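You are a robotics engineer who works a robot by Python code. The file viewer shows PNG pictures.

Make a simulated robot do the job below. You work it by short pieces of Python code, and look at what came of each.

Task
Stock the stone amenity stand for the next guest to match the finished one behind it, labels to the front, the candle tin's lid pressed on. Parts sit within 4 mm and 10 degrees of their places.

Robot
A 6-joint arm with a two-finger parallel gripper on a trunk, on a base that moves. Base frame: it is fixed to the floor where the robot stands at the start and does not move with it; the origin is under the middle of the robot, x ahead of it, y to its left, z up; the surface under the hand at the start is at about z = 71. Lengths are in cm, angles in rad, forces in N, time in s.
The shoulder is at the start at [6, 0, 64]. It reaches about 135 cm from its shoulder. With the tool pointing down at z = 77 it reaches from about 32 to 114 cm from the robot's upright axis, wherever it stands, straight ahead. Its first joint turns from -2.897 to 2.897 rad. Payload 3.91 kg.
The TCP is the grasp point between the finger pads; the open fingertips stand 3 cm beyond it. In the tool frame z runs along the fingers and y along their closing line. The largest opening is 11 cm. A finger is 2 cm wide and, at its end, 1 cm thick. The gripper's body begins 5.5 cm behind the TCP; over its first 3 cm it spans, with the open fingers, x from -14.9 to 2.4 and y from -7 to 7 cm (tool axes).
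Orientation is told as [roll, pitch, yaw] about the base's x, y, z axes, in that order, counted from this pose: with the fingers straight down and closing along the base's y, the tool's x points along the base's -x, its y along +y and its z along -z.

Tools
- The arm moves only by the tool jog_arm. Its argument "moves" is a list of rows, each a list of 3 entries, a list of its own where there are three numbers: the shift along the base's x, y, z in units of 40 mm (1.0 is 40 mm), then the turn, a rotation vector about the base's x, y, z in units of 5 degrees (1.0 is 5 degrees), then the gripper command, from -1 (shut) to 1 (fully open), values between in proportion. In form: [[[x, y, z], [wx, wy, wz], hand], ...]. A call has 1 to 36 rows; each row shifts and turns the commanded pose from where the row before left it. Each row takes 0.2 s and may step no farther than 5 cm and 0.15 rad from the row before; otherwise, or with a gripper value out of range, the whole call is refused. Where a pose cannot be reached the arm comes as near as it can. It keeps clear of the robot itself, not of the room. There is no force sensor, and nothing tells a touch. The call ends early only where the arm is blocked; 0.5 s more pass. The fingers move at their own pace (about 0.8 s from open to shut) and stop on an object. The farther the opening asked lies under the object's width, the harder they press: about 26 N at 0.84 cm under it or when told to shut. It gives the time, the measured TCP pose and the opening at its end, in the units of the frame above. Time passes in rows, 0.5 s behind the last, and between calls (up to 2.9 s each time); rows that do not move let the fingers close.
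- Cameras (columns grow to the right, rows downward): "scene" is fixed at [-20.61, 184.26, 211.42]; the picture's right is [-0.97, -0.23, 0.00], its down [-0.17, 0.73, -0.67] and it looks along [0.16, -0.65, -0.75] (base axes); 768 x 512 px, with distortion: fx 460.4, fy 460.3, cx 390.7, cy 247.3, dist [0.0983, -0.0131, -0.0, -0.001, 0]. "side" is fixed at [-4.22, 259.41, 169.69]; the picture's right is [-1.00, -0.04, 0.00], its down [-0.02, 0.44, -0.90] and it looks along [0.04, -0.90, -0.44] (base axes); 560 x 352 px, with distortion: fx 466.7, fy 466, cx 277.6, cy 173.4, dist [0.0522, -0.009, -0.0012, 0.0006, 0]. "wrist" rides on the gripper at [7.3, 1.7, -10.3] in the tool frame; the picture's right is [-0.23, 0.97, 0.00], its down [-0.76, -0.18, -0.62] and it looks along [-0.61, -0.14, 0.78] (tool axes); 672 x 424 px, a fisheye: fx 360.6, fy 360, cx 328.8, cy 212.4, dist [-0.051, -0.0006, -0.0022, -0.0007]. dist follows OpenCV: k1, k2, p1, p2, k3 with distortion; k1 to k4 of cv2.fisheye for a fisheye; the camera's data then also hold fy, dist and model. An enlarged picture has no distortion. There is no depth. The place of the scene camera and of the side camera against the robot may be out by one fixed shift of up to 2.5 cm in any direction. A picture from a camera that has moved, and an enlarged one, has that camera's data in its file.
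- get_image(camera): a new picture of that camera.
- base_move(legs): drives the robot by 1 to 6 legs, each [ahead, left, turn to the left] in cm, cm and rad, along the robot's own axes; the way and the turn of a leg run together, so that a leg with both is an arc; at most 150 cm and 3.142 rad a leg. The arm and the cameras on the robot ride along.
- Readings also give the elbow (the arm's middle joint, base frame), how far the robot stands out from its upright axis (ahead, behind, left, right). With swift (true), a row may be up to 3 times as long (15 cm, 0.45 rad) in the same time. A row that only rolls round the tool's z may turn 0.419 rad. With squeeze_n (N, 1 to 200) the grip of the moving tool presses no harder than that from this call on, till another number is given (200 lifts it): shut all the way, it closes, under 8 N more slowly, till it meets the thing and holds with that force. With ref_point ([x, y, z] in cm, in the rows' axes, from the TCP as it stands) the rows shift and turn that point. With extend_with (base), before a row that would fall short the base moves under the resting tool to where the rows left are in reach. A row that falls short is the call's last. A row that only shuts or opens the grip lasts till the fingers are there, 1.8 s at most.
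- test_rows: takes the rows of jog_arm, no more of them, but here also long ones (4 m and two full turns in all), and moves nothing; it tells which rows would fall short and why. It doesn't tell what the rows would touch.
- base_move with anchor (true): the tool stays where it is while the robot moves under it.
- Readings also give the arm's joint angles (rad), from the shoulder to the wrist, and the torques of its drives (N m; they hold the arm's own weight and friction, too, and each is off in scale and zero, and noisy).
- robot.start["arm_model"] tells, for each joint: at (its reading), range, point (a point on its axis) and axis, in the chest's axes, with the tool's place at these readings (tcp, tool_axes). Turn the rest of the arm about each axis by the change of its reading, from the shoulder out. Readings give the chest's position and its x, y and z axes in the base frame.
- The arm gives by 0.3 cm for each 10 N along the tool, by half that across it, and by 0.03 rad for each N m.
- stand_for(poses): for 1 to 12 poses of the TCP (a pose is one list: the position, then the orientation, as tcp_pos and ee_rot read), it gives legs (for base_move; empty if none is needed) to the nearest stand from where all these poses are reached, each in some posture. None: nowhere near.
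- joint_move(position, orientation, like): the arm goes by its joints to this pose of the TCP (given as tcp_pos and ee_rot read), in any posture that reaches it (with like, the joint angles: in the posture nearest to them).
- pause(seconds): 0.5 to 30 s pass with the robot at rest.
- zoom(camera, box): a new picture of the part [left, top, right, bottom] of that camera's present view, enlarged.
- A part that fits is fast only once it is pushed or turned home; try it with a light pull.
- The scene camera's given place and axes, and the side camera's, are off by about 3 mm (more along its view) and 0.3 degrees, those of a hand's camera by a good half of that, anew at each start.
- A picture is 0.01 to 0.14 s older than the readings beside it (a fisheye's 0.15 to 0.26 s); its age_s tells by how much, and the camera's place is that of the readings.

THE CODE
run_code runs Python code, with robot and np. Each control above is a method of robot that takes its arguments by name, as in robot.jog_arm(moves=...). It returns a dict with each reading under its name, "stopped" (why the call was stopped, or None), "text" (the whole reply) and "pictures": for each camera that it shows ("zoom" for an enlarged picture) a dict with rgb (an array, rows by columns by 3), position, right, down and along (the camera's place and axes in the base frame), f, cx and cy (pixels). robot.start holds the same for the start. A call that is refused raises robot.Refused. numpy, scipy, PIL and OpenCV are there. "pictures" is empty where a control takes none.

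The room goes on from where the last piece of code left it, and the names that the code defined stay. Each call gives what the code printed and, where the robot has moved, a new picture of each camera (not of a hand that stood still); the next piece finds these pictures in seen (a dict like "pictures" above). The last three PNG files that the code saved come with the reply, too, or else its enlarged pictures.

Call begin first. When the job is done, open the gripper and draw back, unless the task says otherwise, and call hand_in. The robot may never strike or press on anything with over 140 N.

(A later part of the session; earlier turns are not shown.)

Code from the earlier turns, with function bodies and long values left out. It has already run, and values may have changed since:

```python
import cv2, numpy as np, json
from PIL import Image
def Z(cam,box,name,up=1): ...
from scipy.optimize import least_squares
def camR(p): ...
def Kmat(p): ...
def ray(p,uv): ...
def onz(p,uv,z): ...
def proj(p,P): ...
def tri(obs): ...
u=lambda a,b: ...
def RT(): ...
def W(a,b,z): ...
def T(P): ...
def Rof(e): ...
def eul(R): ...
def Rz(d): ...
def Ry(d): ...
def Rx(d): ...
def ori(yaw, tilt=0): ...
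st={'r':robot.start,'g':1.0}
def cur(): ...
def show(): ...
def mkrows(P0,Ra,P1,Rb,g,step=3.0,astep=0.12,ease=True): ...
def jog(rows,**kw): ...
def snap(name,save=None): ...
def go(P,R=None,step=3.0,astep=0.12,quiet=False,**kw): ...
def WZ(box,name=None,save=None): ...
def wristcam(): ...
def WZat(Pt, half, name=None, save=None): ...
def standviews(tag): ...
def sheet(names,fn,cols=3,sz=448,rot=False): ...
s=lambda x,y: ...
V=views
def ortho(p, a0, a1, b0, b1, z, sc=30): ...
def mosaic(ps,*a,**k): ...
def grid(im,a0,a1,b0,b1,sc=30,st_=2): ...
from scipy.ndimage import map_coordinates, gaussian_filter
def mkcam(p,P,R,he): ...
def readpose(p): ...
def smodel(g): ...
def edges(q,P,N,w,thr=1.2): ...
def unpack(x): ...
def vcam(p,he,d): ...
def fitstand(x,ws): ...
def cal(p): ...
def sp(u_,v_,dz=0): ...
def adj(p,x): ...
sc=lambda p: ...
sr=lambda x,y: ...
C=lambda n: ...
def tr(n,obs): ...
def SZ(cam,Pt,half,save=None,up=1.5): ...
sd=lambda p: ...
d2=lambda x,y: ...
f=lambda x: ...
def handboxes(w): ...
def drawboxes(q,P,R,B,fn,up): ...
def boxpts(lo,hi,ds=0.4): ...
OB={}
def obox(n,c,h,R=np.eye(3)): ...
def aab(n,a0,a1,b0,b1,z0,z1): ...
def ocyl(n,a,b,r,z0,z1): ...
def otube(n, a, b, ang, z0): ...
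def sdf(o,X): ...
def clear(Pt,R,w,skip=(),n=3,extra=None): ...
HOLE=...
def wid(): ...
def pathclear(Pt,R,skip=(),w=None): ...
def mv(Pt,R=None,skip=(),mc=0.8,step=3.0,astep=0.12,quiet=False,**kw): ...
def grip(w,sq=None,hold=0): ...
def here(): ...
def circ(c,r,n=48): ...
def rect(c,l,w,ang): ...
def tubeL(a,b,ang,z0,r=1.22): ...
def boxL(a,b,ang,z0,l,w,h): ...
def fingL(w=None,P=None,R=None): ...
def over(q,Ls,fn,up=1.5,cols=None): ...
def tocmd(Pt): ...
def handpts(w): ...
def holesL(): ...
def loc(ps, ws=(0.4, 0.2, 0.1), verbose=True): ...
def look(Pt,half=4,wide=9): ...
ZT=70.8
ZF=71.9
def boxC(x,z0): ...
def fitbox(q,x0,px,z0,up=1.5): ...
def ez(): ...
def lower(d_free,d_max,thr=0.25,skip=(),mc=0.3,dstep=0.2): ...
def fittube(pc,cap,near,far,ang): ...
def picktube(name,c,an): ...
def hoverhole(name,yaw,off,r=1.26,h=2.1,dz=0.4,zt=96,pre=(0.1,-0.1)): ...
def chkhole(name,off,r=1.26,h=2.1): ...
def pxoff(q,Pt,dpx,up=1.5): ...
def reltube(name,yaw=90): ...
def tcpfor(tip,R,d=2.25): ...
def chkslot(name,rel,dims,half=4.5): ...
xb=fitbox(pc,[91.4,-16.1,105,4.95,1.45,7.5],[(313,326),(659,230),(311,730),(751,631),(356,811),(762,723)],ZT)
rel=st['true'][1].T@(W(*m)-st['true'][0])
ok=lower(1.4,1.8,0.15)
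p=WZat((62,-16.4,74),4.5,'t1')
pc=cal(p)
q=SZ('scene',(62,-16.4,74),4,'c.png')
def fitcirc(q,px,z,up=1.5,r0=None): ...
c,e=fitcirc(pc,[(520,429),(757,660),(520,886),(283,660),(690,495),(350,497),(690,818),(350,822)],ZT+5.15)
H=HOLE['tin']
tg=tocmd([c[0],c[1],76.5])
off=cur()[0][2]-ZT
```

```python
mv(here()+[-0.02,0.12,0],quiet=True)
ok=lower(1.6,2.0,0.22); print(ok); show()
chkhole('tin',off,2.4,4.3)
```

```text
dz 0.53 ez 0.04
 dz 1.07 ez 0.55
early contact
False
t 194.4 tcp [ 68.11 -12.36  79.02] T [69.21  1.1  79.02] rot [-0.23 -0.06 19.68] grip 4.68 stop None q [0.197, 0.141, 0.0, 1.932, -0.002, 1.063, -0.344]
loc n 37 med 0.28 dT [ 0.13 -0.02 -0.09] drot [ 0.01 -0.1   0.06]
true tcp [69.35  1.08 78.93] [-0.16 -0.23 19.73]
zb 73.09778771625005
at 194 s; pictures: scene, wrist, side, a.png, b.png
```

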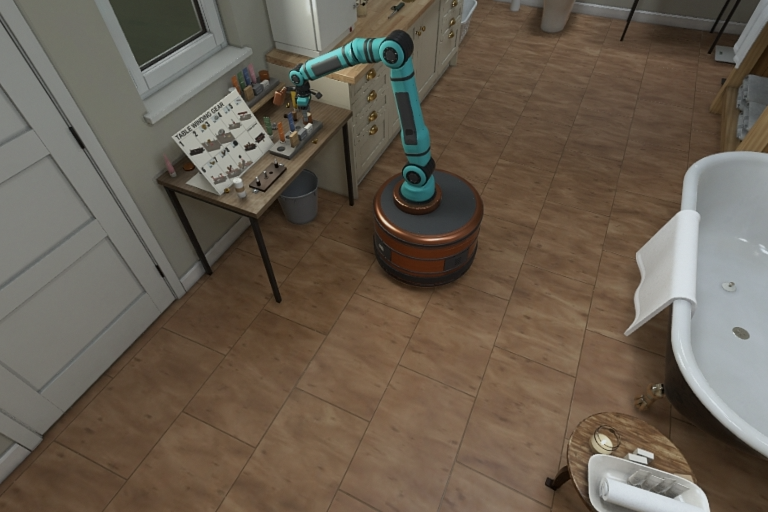

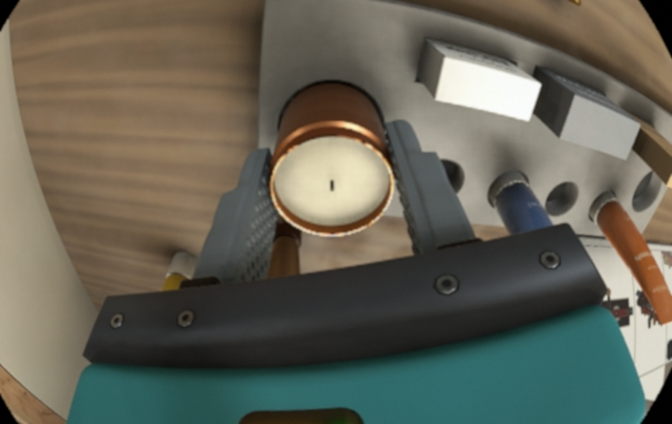

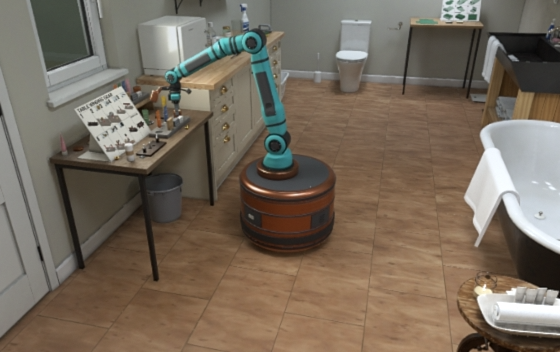

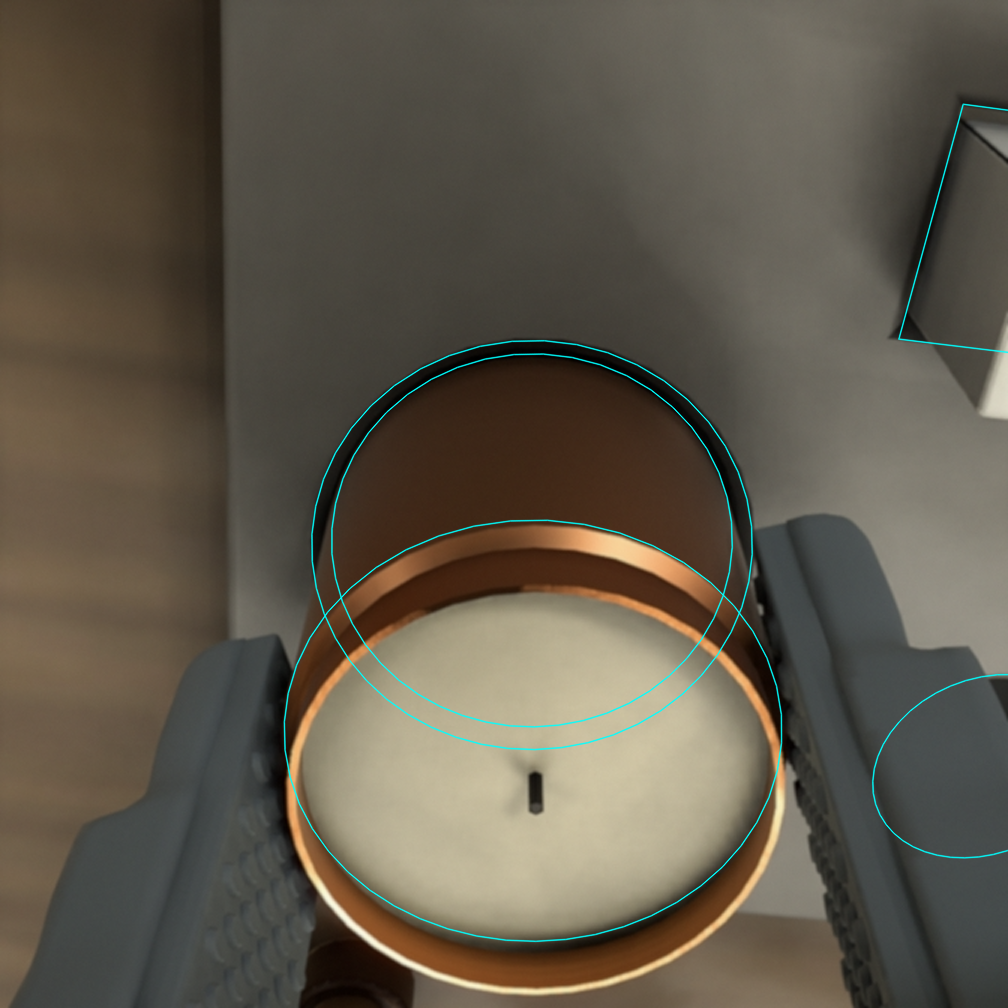

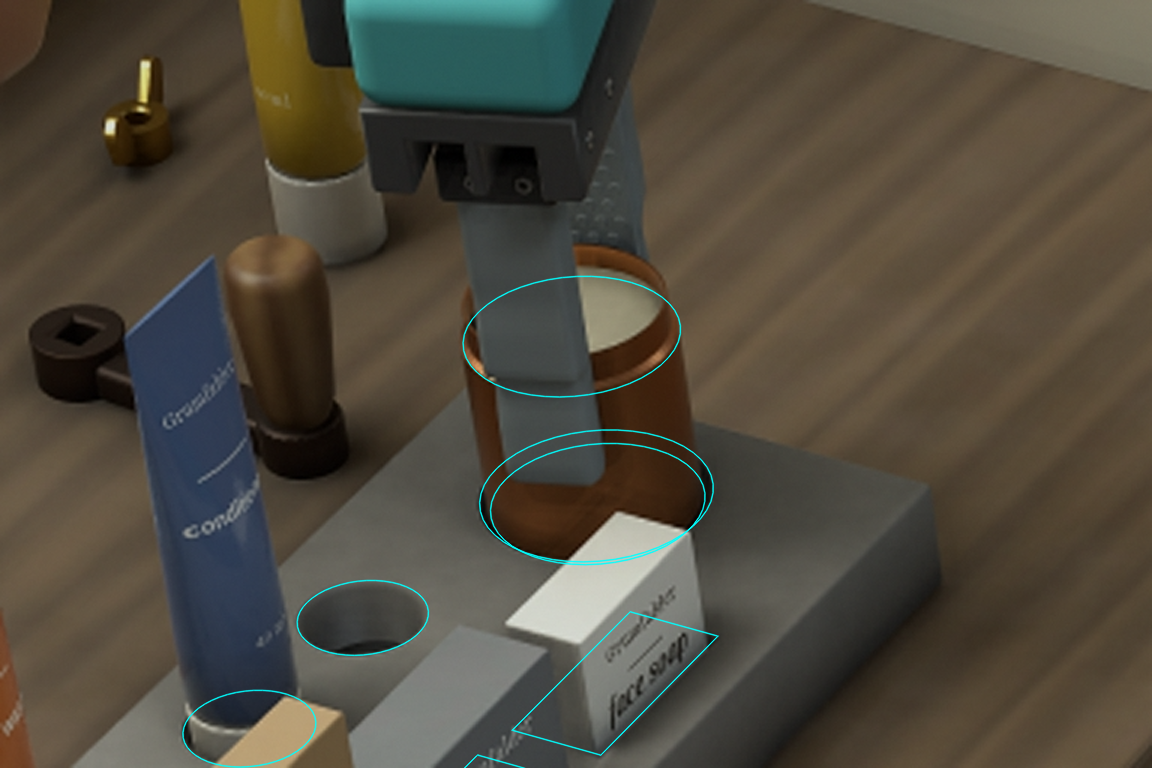

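```python
mv(here()+[0,0,0.75],quiet=True)
mv(here()+[-0.13,-0.03,0],quiet=True)
import inspect
def edges(q,P,N,w,thr=1.2):
    G=gaussian_filter(q['rgb'].astype(float).mean(2),1.0); ts=np.arange(-w,w+1e-6,0.01); out=[]
    uv=proj(q,(P[:,None]+ts[None,:,None]*N[:,None]).reshape(-1,3)).reshape(len(P),len(ts),2)
    H_,Wd=G.shape
    for i in range(len(P)):
        U=uv[i]
        if U.min()<2 or U[:,0].max()>Wd-3 or U[:,1].max()>H_-3: continue
        pr=map_coordinates(G,[U[:,1],U[:,0]],order=1); c=q['rgb'][int(U[0,1]),int(U[0,0])].astype(float)
        if pr[0]<60 or c[0]-c[2]>0.2*pr[0] or c[2]>c[0]: continue
        gr=-np.gradient(gaussian_filter(pr,1.5))*150/pr[0]
        pk=[j for j in range(2,len(gr)-2) if gr[j]>=gr[j-1] and gr[j]>gr[j+1] and gr[j]>thr]
        if pk: out.append((i,U[pk[0]]))
    return out
show(); chkhole('tin',off,2.38,4.3)
im=st['q']['rgb']; Image.fromarray(np.clip(im[130:420,270:530]*1.8,0,255).astype(np.uint8)).resize((1040,1160),Image.BICUBIC).save('c.png')
```

```text
t 195.9 tcp [ 68.14 -12.39  79.27] T [69.25  1.08 79.27] rot [-0.11 -0.06 19.68] grip 4.68 stop None q [0.197, 0.136, 0.0, 1.932, -0.002, 1.068, -0.344]
loc n 107 med 0.39 dT [ 0.1   0.   -0.12] drot [-0.   -0.06  0.11]
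true tcp [69.35  1.08 79.15] [-0.08 -0.08 19.67]
zb 73.31876469987884
at 196 s; pictures: scene, wrist, side, a.png, b.png, c.png
```

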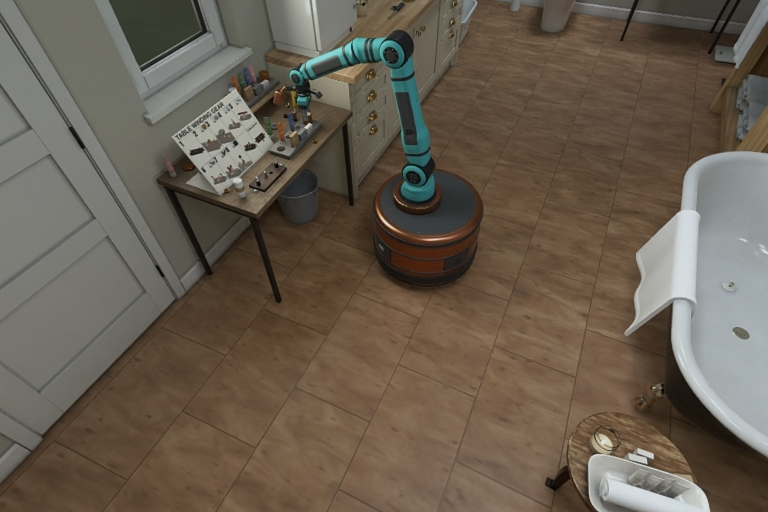

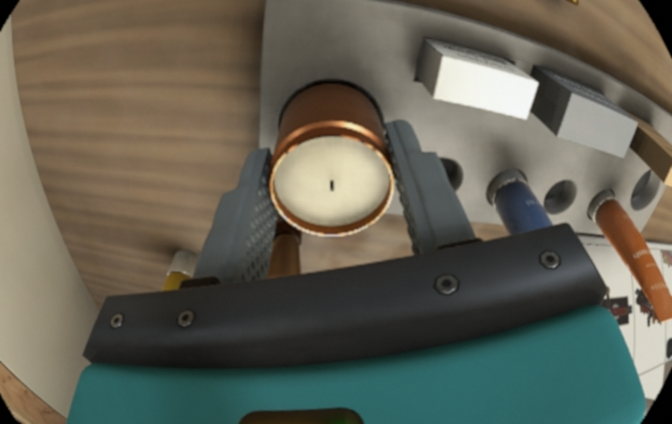

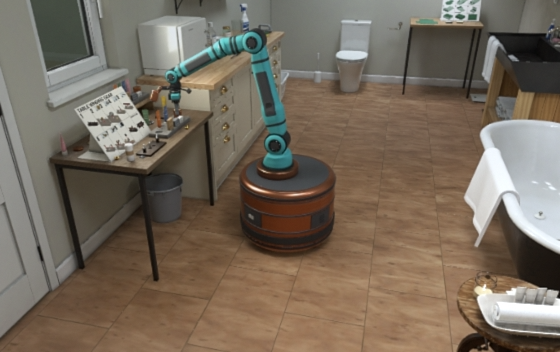

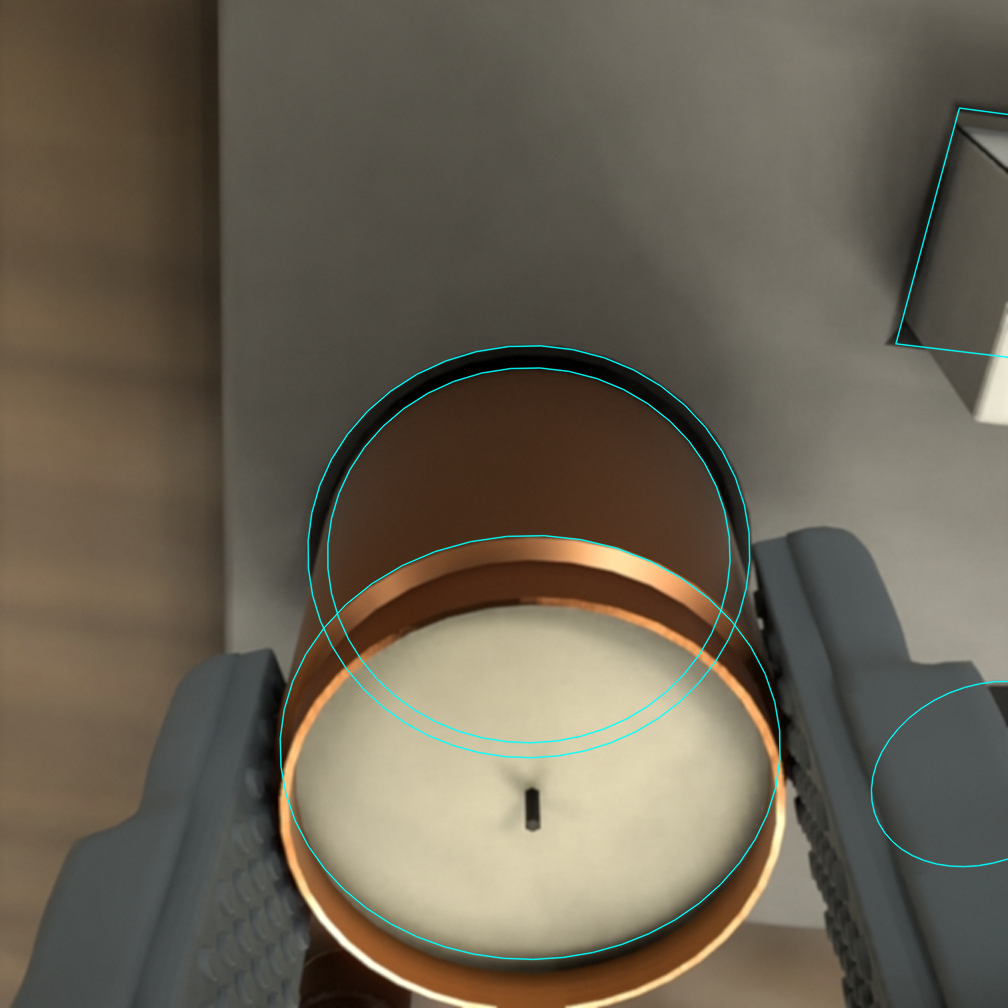

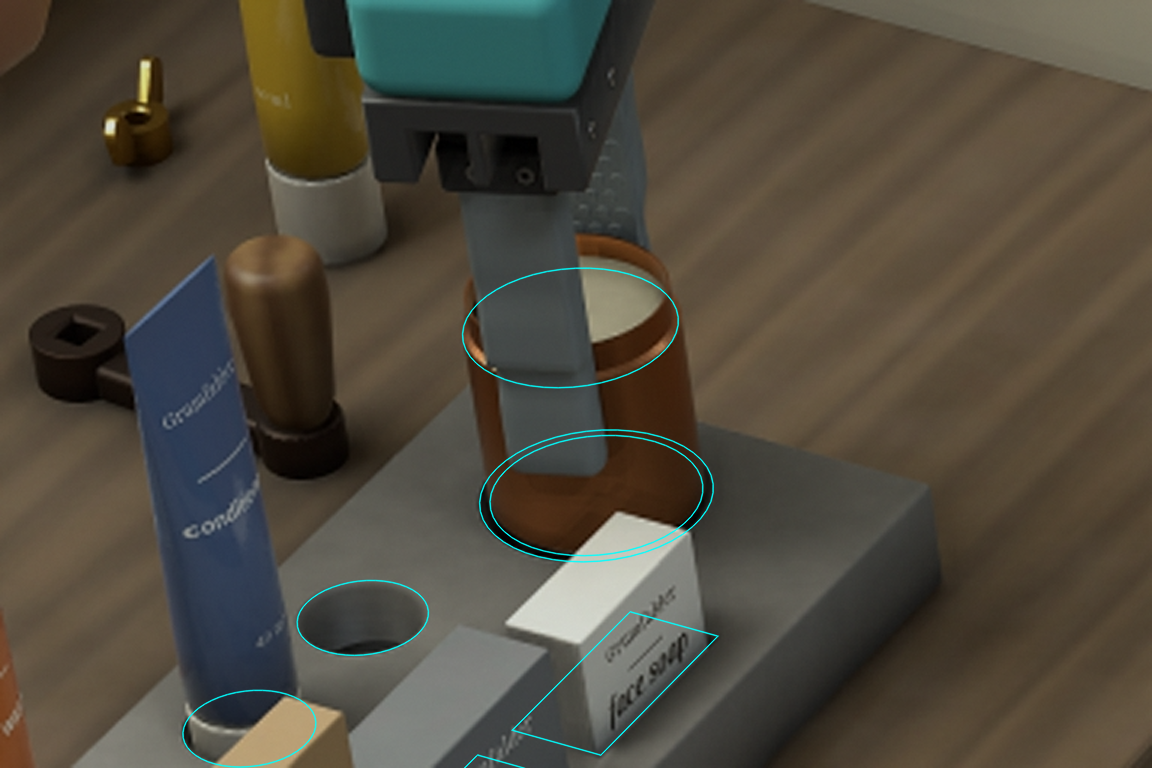

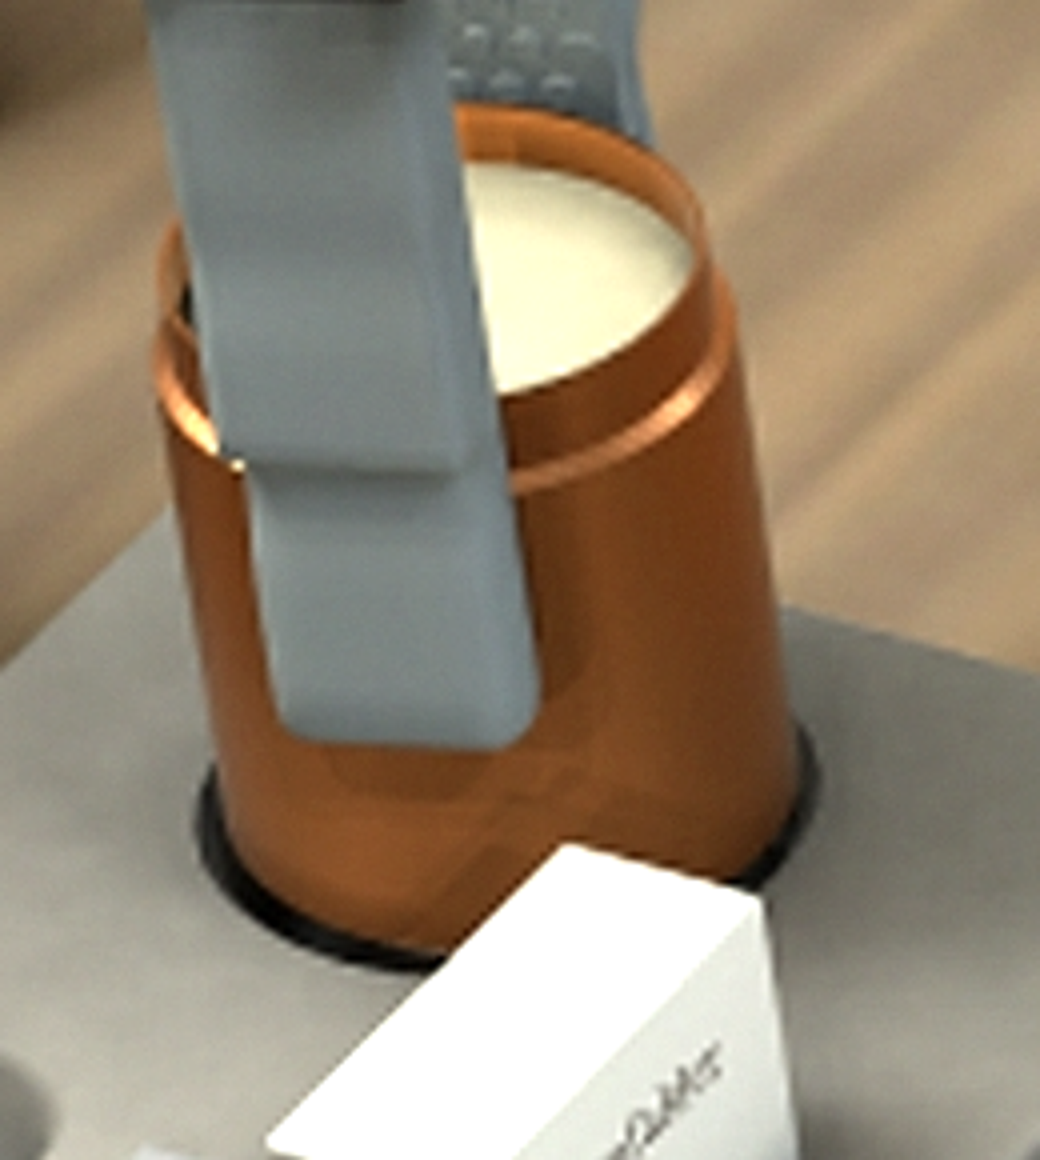

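```python
e0=ez(); print(e0)
for i in range(5):
    mv(here()-[0,0,0.28],quiet=True,mc=0.3); print(T(cur()[0]),round(ez(),2),st['r']['joint torques'])
    if ez()>0.6: break
chkhole('tin',off,2.38,4.3)
```

```text
0.34486682682508274
[69.16  1.13 79.05] 0.4 [-1.28, -30.05, 0.11, -16.18, 0.0, -0.16, 0.02]
[69.2   1.13 78.77] 0.4 [-1.05, -31.42, 0.1, -16.7, 0.03, -0.16, 0.08]
[69.32  1.16 78.49] 0.4 [-0.54, -31.73, 0.58, -16.28, -0.14, 0.01, 0.08]
[69.21  0.97 78.25] 0.44 [0.62, -30.8, -0.1, -16.3, -0.31, -0.23, 0.04]
[69.33  1.13 77.89] 0.36 [1.57, -31.54, 0.45, -16.47, -0.32, -0.48, 0.1]
loc n 90 med 0.34 dT [-0.02 -0.03 -0.05] drot [-0.24 -0.04 -0.02]
true tcp [69.31  1.09 77.84] [-0.07 -0.16 19.69]
zb 72.01125450915633
at 199 s; pictures: scene, wrist, side, a.png, b.png
```

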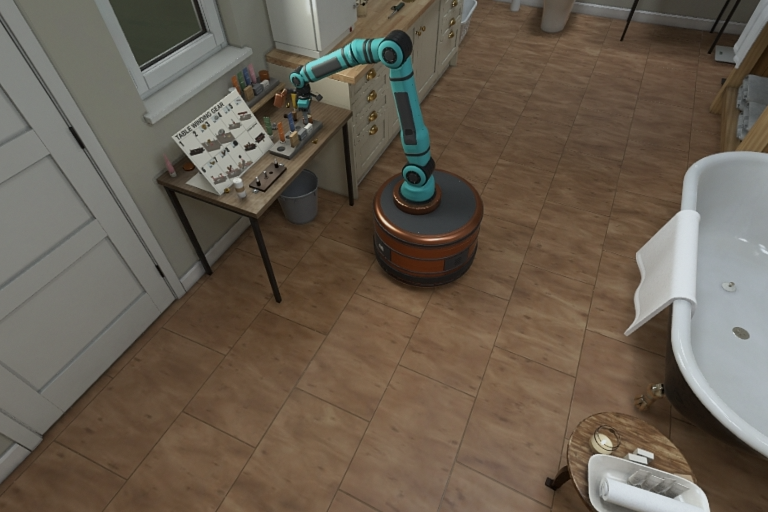

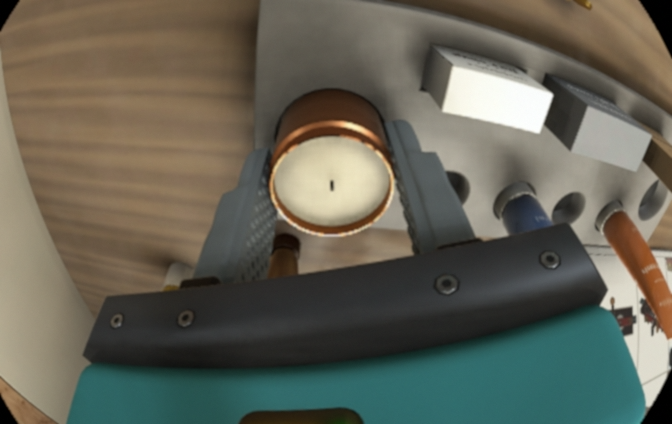

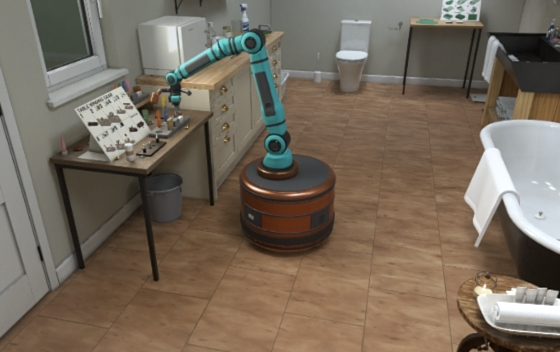

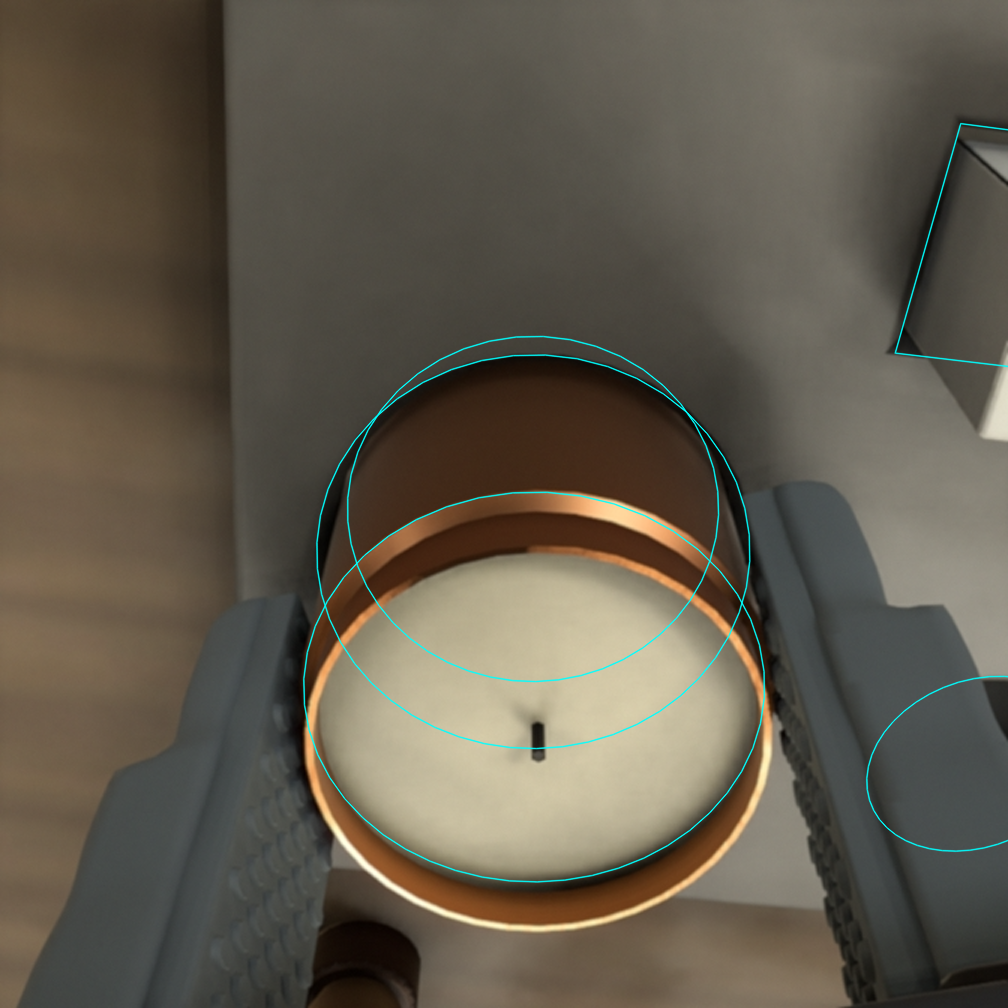

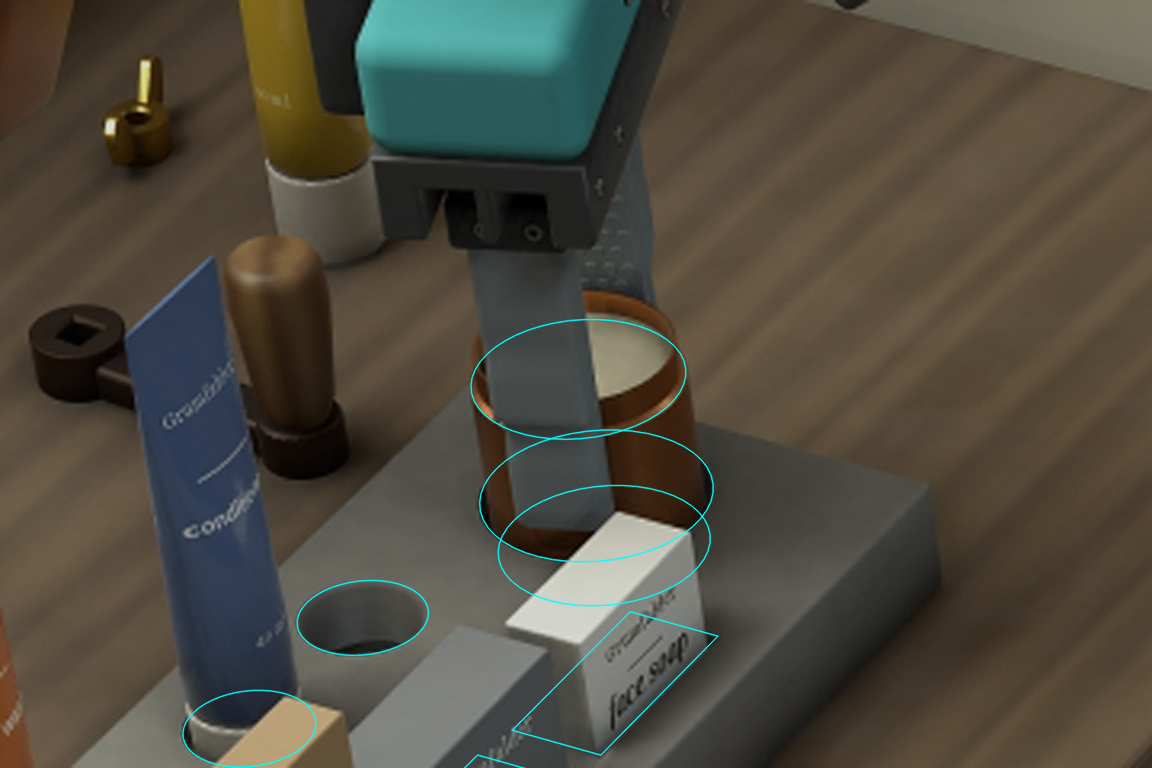

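```python
for i in range(3):
    mv(here()-[0,0,0.15],quiet=True,mc=0.3); tq=st['r']['joint torques']; print(T(cur()[0]),round(ez(),2),tq)
    if tq[1]>-29: break
grip(5.2); grip(6.0)
mv(here()+[0,0,4],step=1.2,quiet=True,mc=0.3); ocyl('tin',H[0],H[1],2.4,ZF,ZF+5.15)
mv(here()*[1,1,0]+[0,0,92],quiet=True)
q=SZ('scene',(H[0],H[1]+6,76),8,'b.png')
print(st['r']['text'])
```

```text
[69.33  1.13 77.88] 0.5 [1.71, -30.0, 0.25, -16.06, -0.35, -0.31, -0.02]
[69.33  0.98 77.75] 0.52 [1.28, -27.89, 0.78, -14.65, -0.39, -0.19, 0.12]
grip 5.19
grip 5.99
clock: 203.9
tcp_pos: [68.17, -12.57, 92.43]
ee_rot: [0.004, -0.002, 0.148]
grip_width: 5.99
joint angles: [0.201, 0.073, 0.0, 1.758, 0.005, 1.309, -0.351]
joint torques: [0.14, -28.5, -0.25, -18.45, 0.01, -0.32, 0.12]
elbow: [14.86, -1.94, 122.86]
joints allow a turn about the tool's z of: [3.316, -2.618]
robot x, y, heading: [0.22, 0.23, -0.002]
stands out: [83.1, 30.5, 30.5, 30.5]
chest position: [6.29, 0.01, 63.83]
chest axes: [[1.0, 0.0, -0.0033], [0.0, 1.0, 0.0005], [0.0033, -0.0005, 1.0]]
at 204 s; pictures: scene, wrist, side, b.png
```

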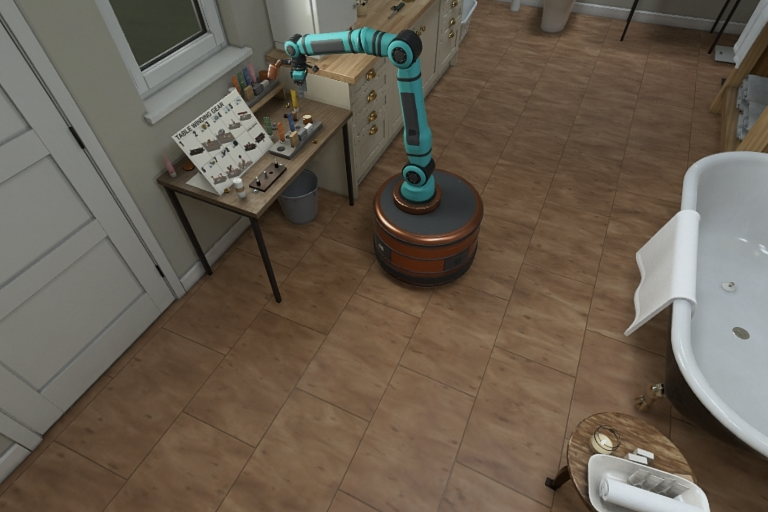

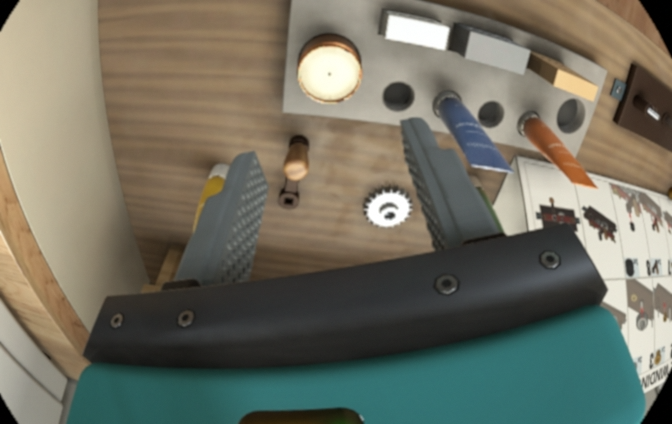

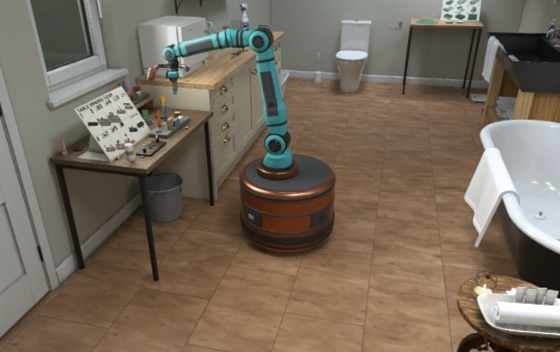

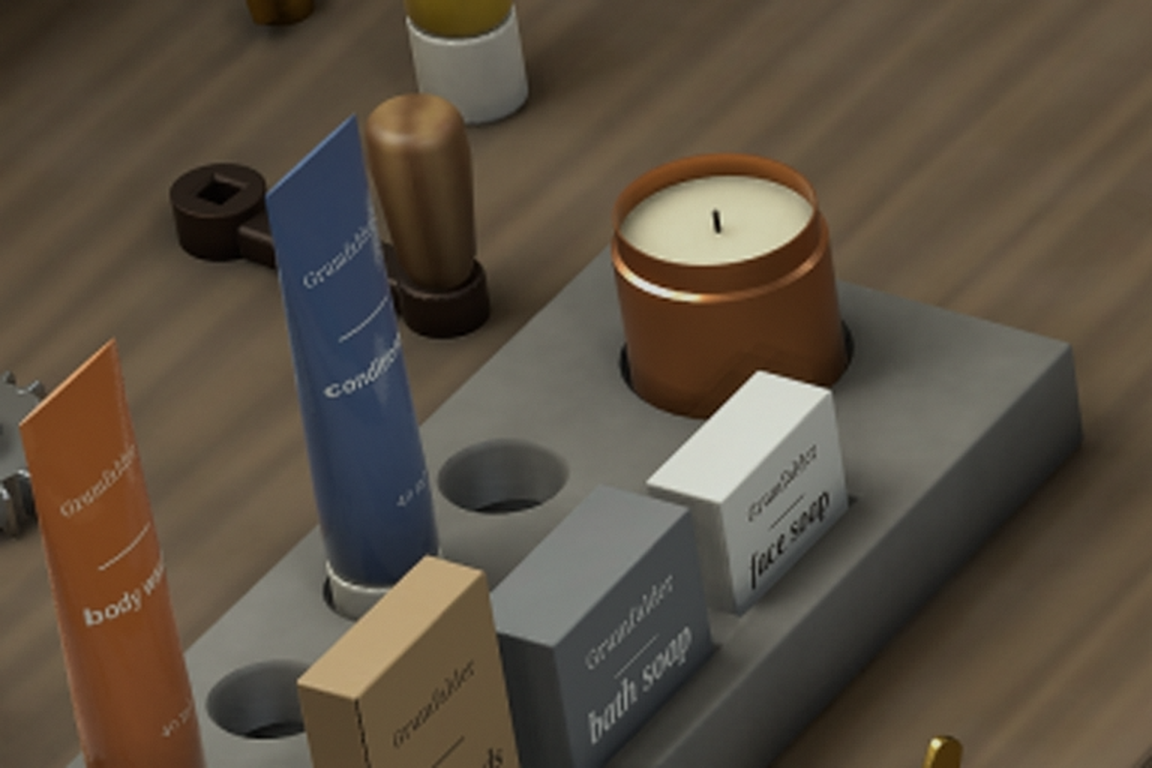

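```python
mv([70,4,102],ori(0,15),quiet=True)
mv([80,8,104],ori(0,30))
pm=cal(WZat((103.2,12.6,88),4,'mt')); pm2=cal(WZat((102,2,86),13,'mall')); Image.fromarray(V['mall']['rgb'][::-1,::-1]).resize((1008,1008),Image.LANCZOS).save('c.png')
mv([68,20,104],ori(0,0),quiet=True)
mv([66,50,100],ori(-45,0),quiet=True)
mv([68.3,60.4,96],ori(-90),quiet=True)
mv([68.3,60.4,86])
p=WZat((68.3,60.4,76),4.5,'w1'); pc=cal(p)
over(pc,[circ((68.3,60.4,ZT),1.9),circ((68.3,60.4,79.4),1.9)]+fingL(wid(),*readpose(p)),'a.png')
Image.fromarray(np.hstack([ortho(pm,100,106,9.5,15.5,89.3,90),ortho(pc,65.3,71.3,57.4,63.4,79.4,90)])).save('b.png')
```

```text
clear (14.4, 'sign')
t 206.9 tcp [ 79.91  -7.78 104.5 ] T [ 79.9    7.89 104.5 ] rot [  0.29 -29.85  -0.32] grip 5.99 stop None q [0.091, 0.07, 0.0, 1.592, -0.061, 0.955, 0.131]
   err [-0.12 -0.09  0.5 ] [ 0.27  0.1  -0.17]
clear (3.8, 'towel')
t 216.1 tcp [78.57 45.98 86.39] T [68.14 60.37 86.39] rot [  0.06  -0.29 -90.1 ] grip 5.99 stop None q [-0.567, 0.471, 0.0, 1.316, -0.007, 1.351, 2.335]
   err [-0.16 -0.    0.39] [-0.29 -0.   -0.1 ]
at 216 s; pictures: scene, wrist, side, c.png, a.png, b.png
```

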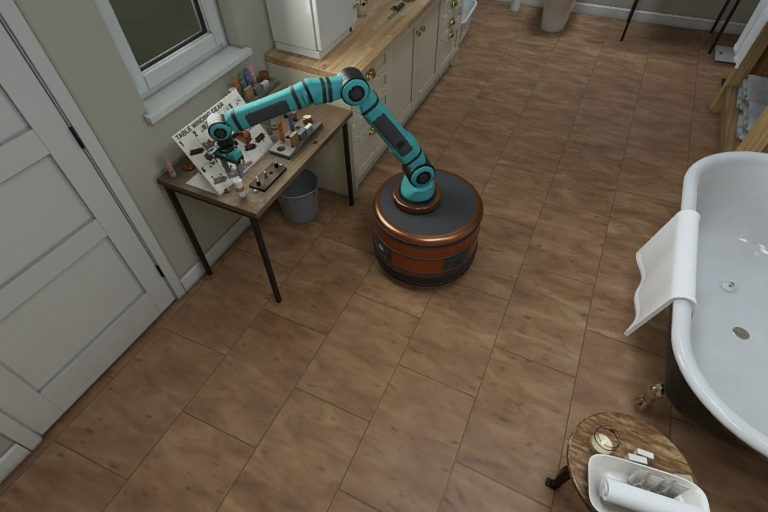

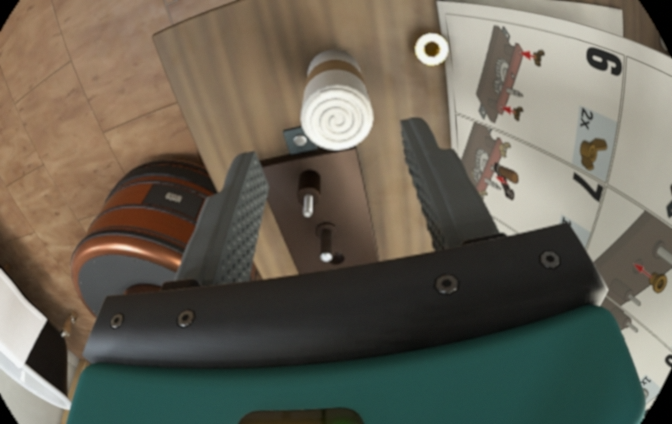

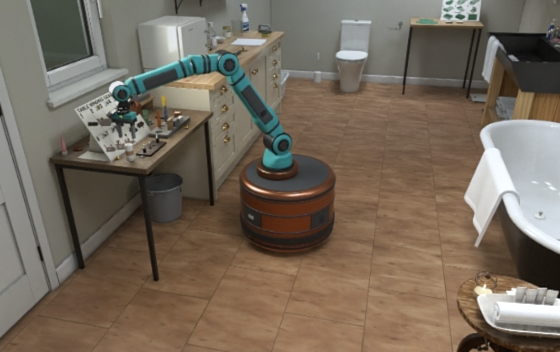

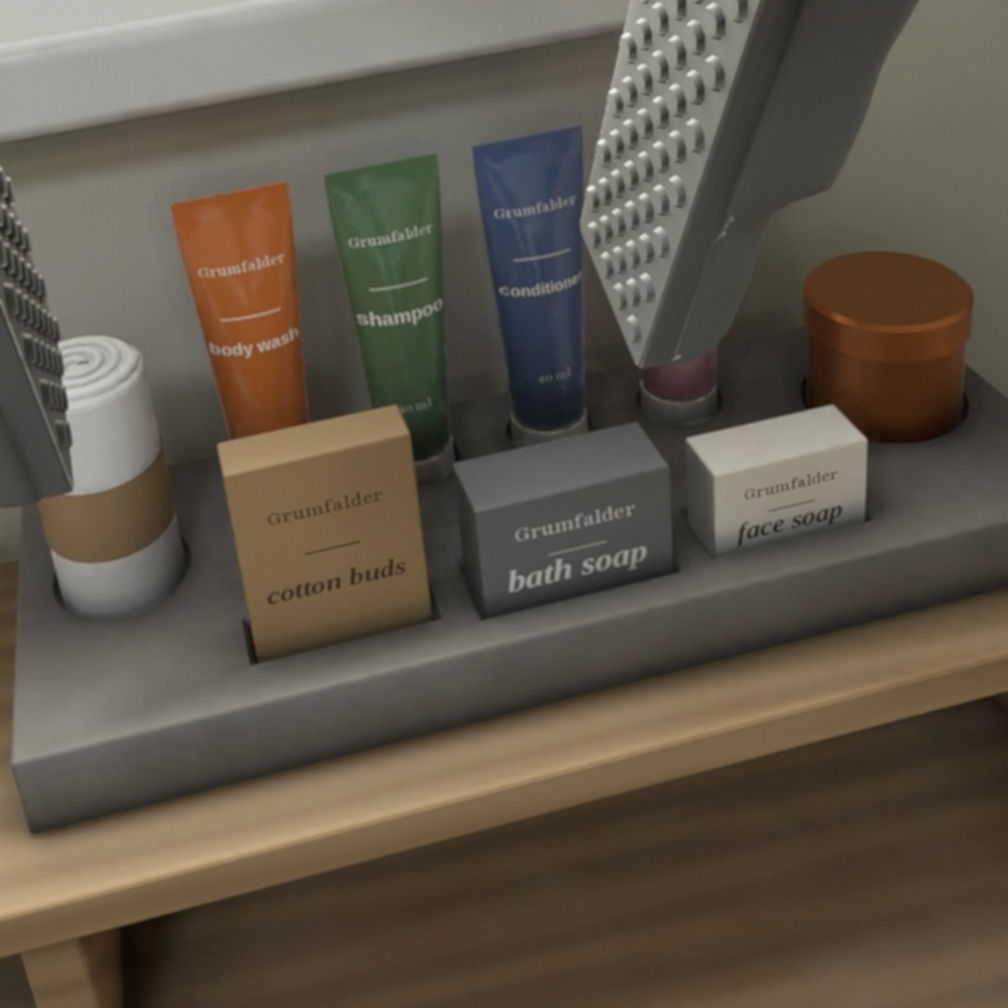

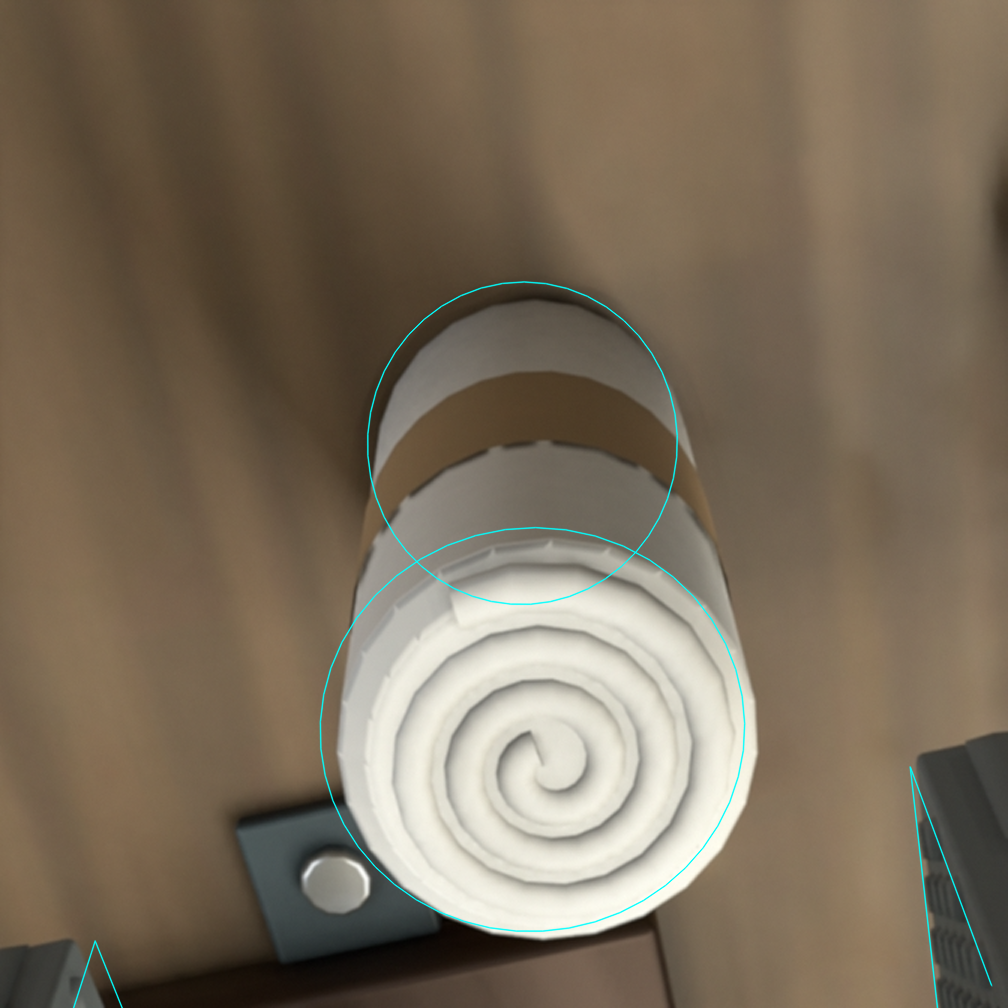

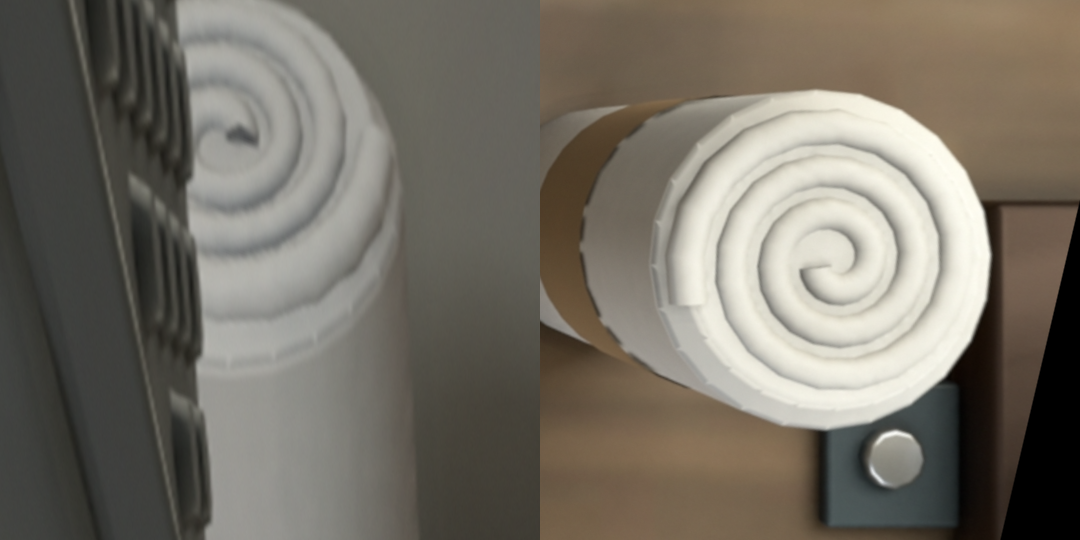

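```python
c,e=fitcirc(pc,[(550,541),(757,750),(545,939),(338,750),(396,607),(704,607),(400,885),(695,880)],79.2); print(c,e)
c2,e=fitcirc(pc,[(535,298),(440,325),(620,325),(390,395),(672,390)],ZT,r0=1.85); print(c2,e)
cc=(c[:2]+c2[:2])/2
tg=tocmd([cc[0],cc[1],79.3]); tg[0]+=0.04
ocyl('towel',cc[0],cc[1],1.9,ZT,79.4)
mv([tg[0],tg[1],84],ori(-72),skip=['towel'],quiet=True); mv(tg,skip=['towel'],step=1.2)
grip(4.7); grip(0,sq=10,hold=2); off=cur()[0][2]-ZT; print(off); del OB['towel']
mv(here()+[0,0,2],step=1,quiet=True)
mv(here()*[1,1,0]+[0,0,94],step=2,quiet=True)
mv([62,52,96],ori(-45),step=2.5,quiet=True)
mv([58,44,96],ori(30),step=2.5,quiet=True)
mv([62,36,96],ori(90),step=2.5,quiet=True)
hoverhole('towel',90,off,r=1.88,h=3,dz=0.1,zt=95,pre=(0.1,-0.05))
```

```text
[68.4  60.17  1.91] 0.009185283616206963
[68.38 60.28  1.85] 0.030981877016257764
clear (3.1, 'gearplate')
t 219.0 tcp [78.79 45.93 79.23] T [68.37 60.36 79.23] rot [ -0.23  -0.52 -72.39] grip 5.99 stop None q [-0.564, 0.499, 0.0, 1.407, -0.007, 1.239, 2.025]
   err [-0.2   0.14  0.32] [-0.54  0.17 -0.4 ]
grip 4.67
grip 3.74
8.420000000000002
clear (2.3, 'orange')
t 236.5 tcp [73.06 12.32 82.4 ] T [69.28 26.28 82.4 ] rot [ 0.23 -0.17 89.92] grip 3.74 stop None q [-0.18, 0.194, 0.0, 1.798, 0.003, 1.147, -1.194]
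   err [-0.26 -0.07  0.57] [ 0.21  0.19 -0.08]
loc n 86 med 0.34 dT [-0.12  0.19 -0.2 ] drot [0.02 0.17 0.17]
true tcp [69.16 26.47 82.2 ] [ 0.31 -0.22 90.01]
zb 73.77558231822054
at 237 s; pictures: scene, wrist, side, a.png, b.png
```

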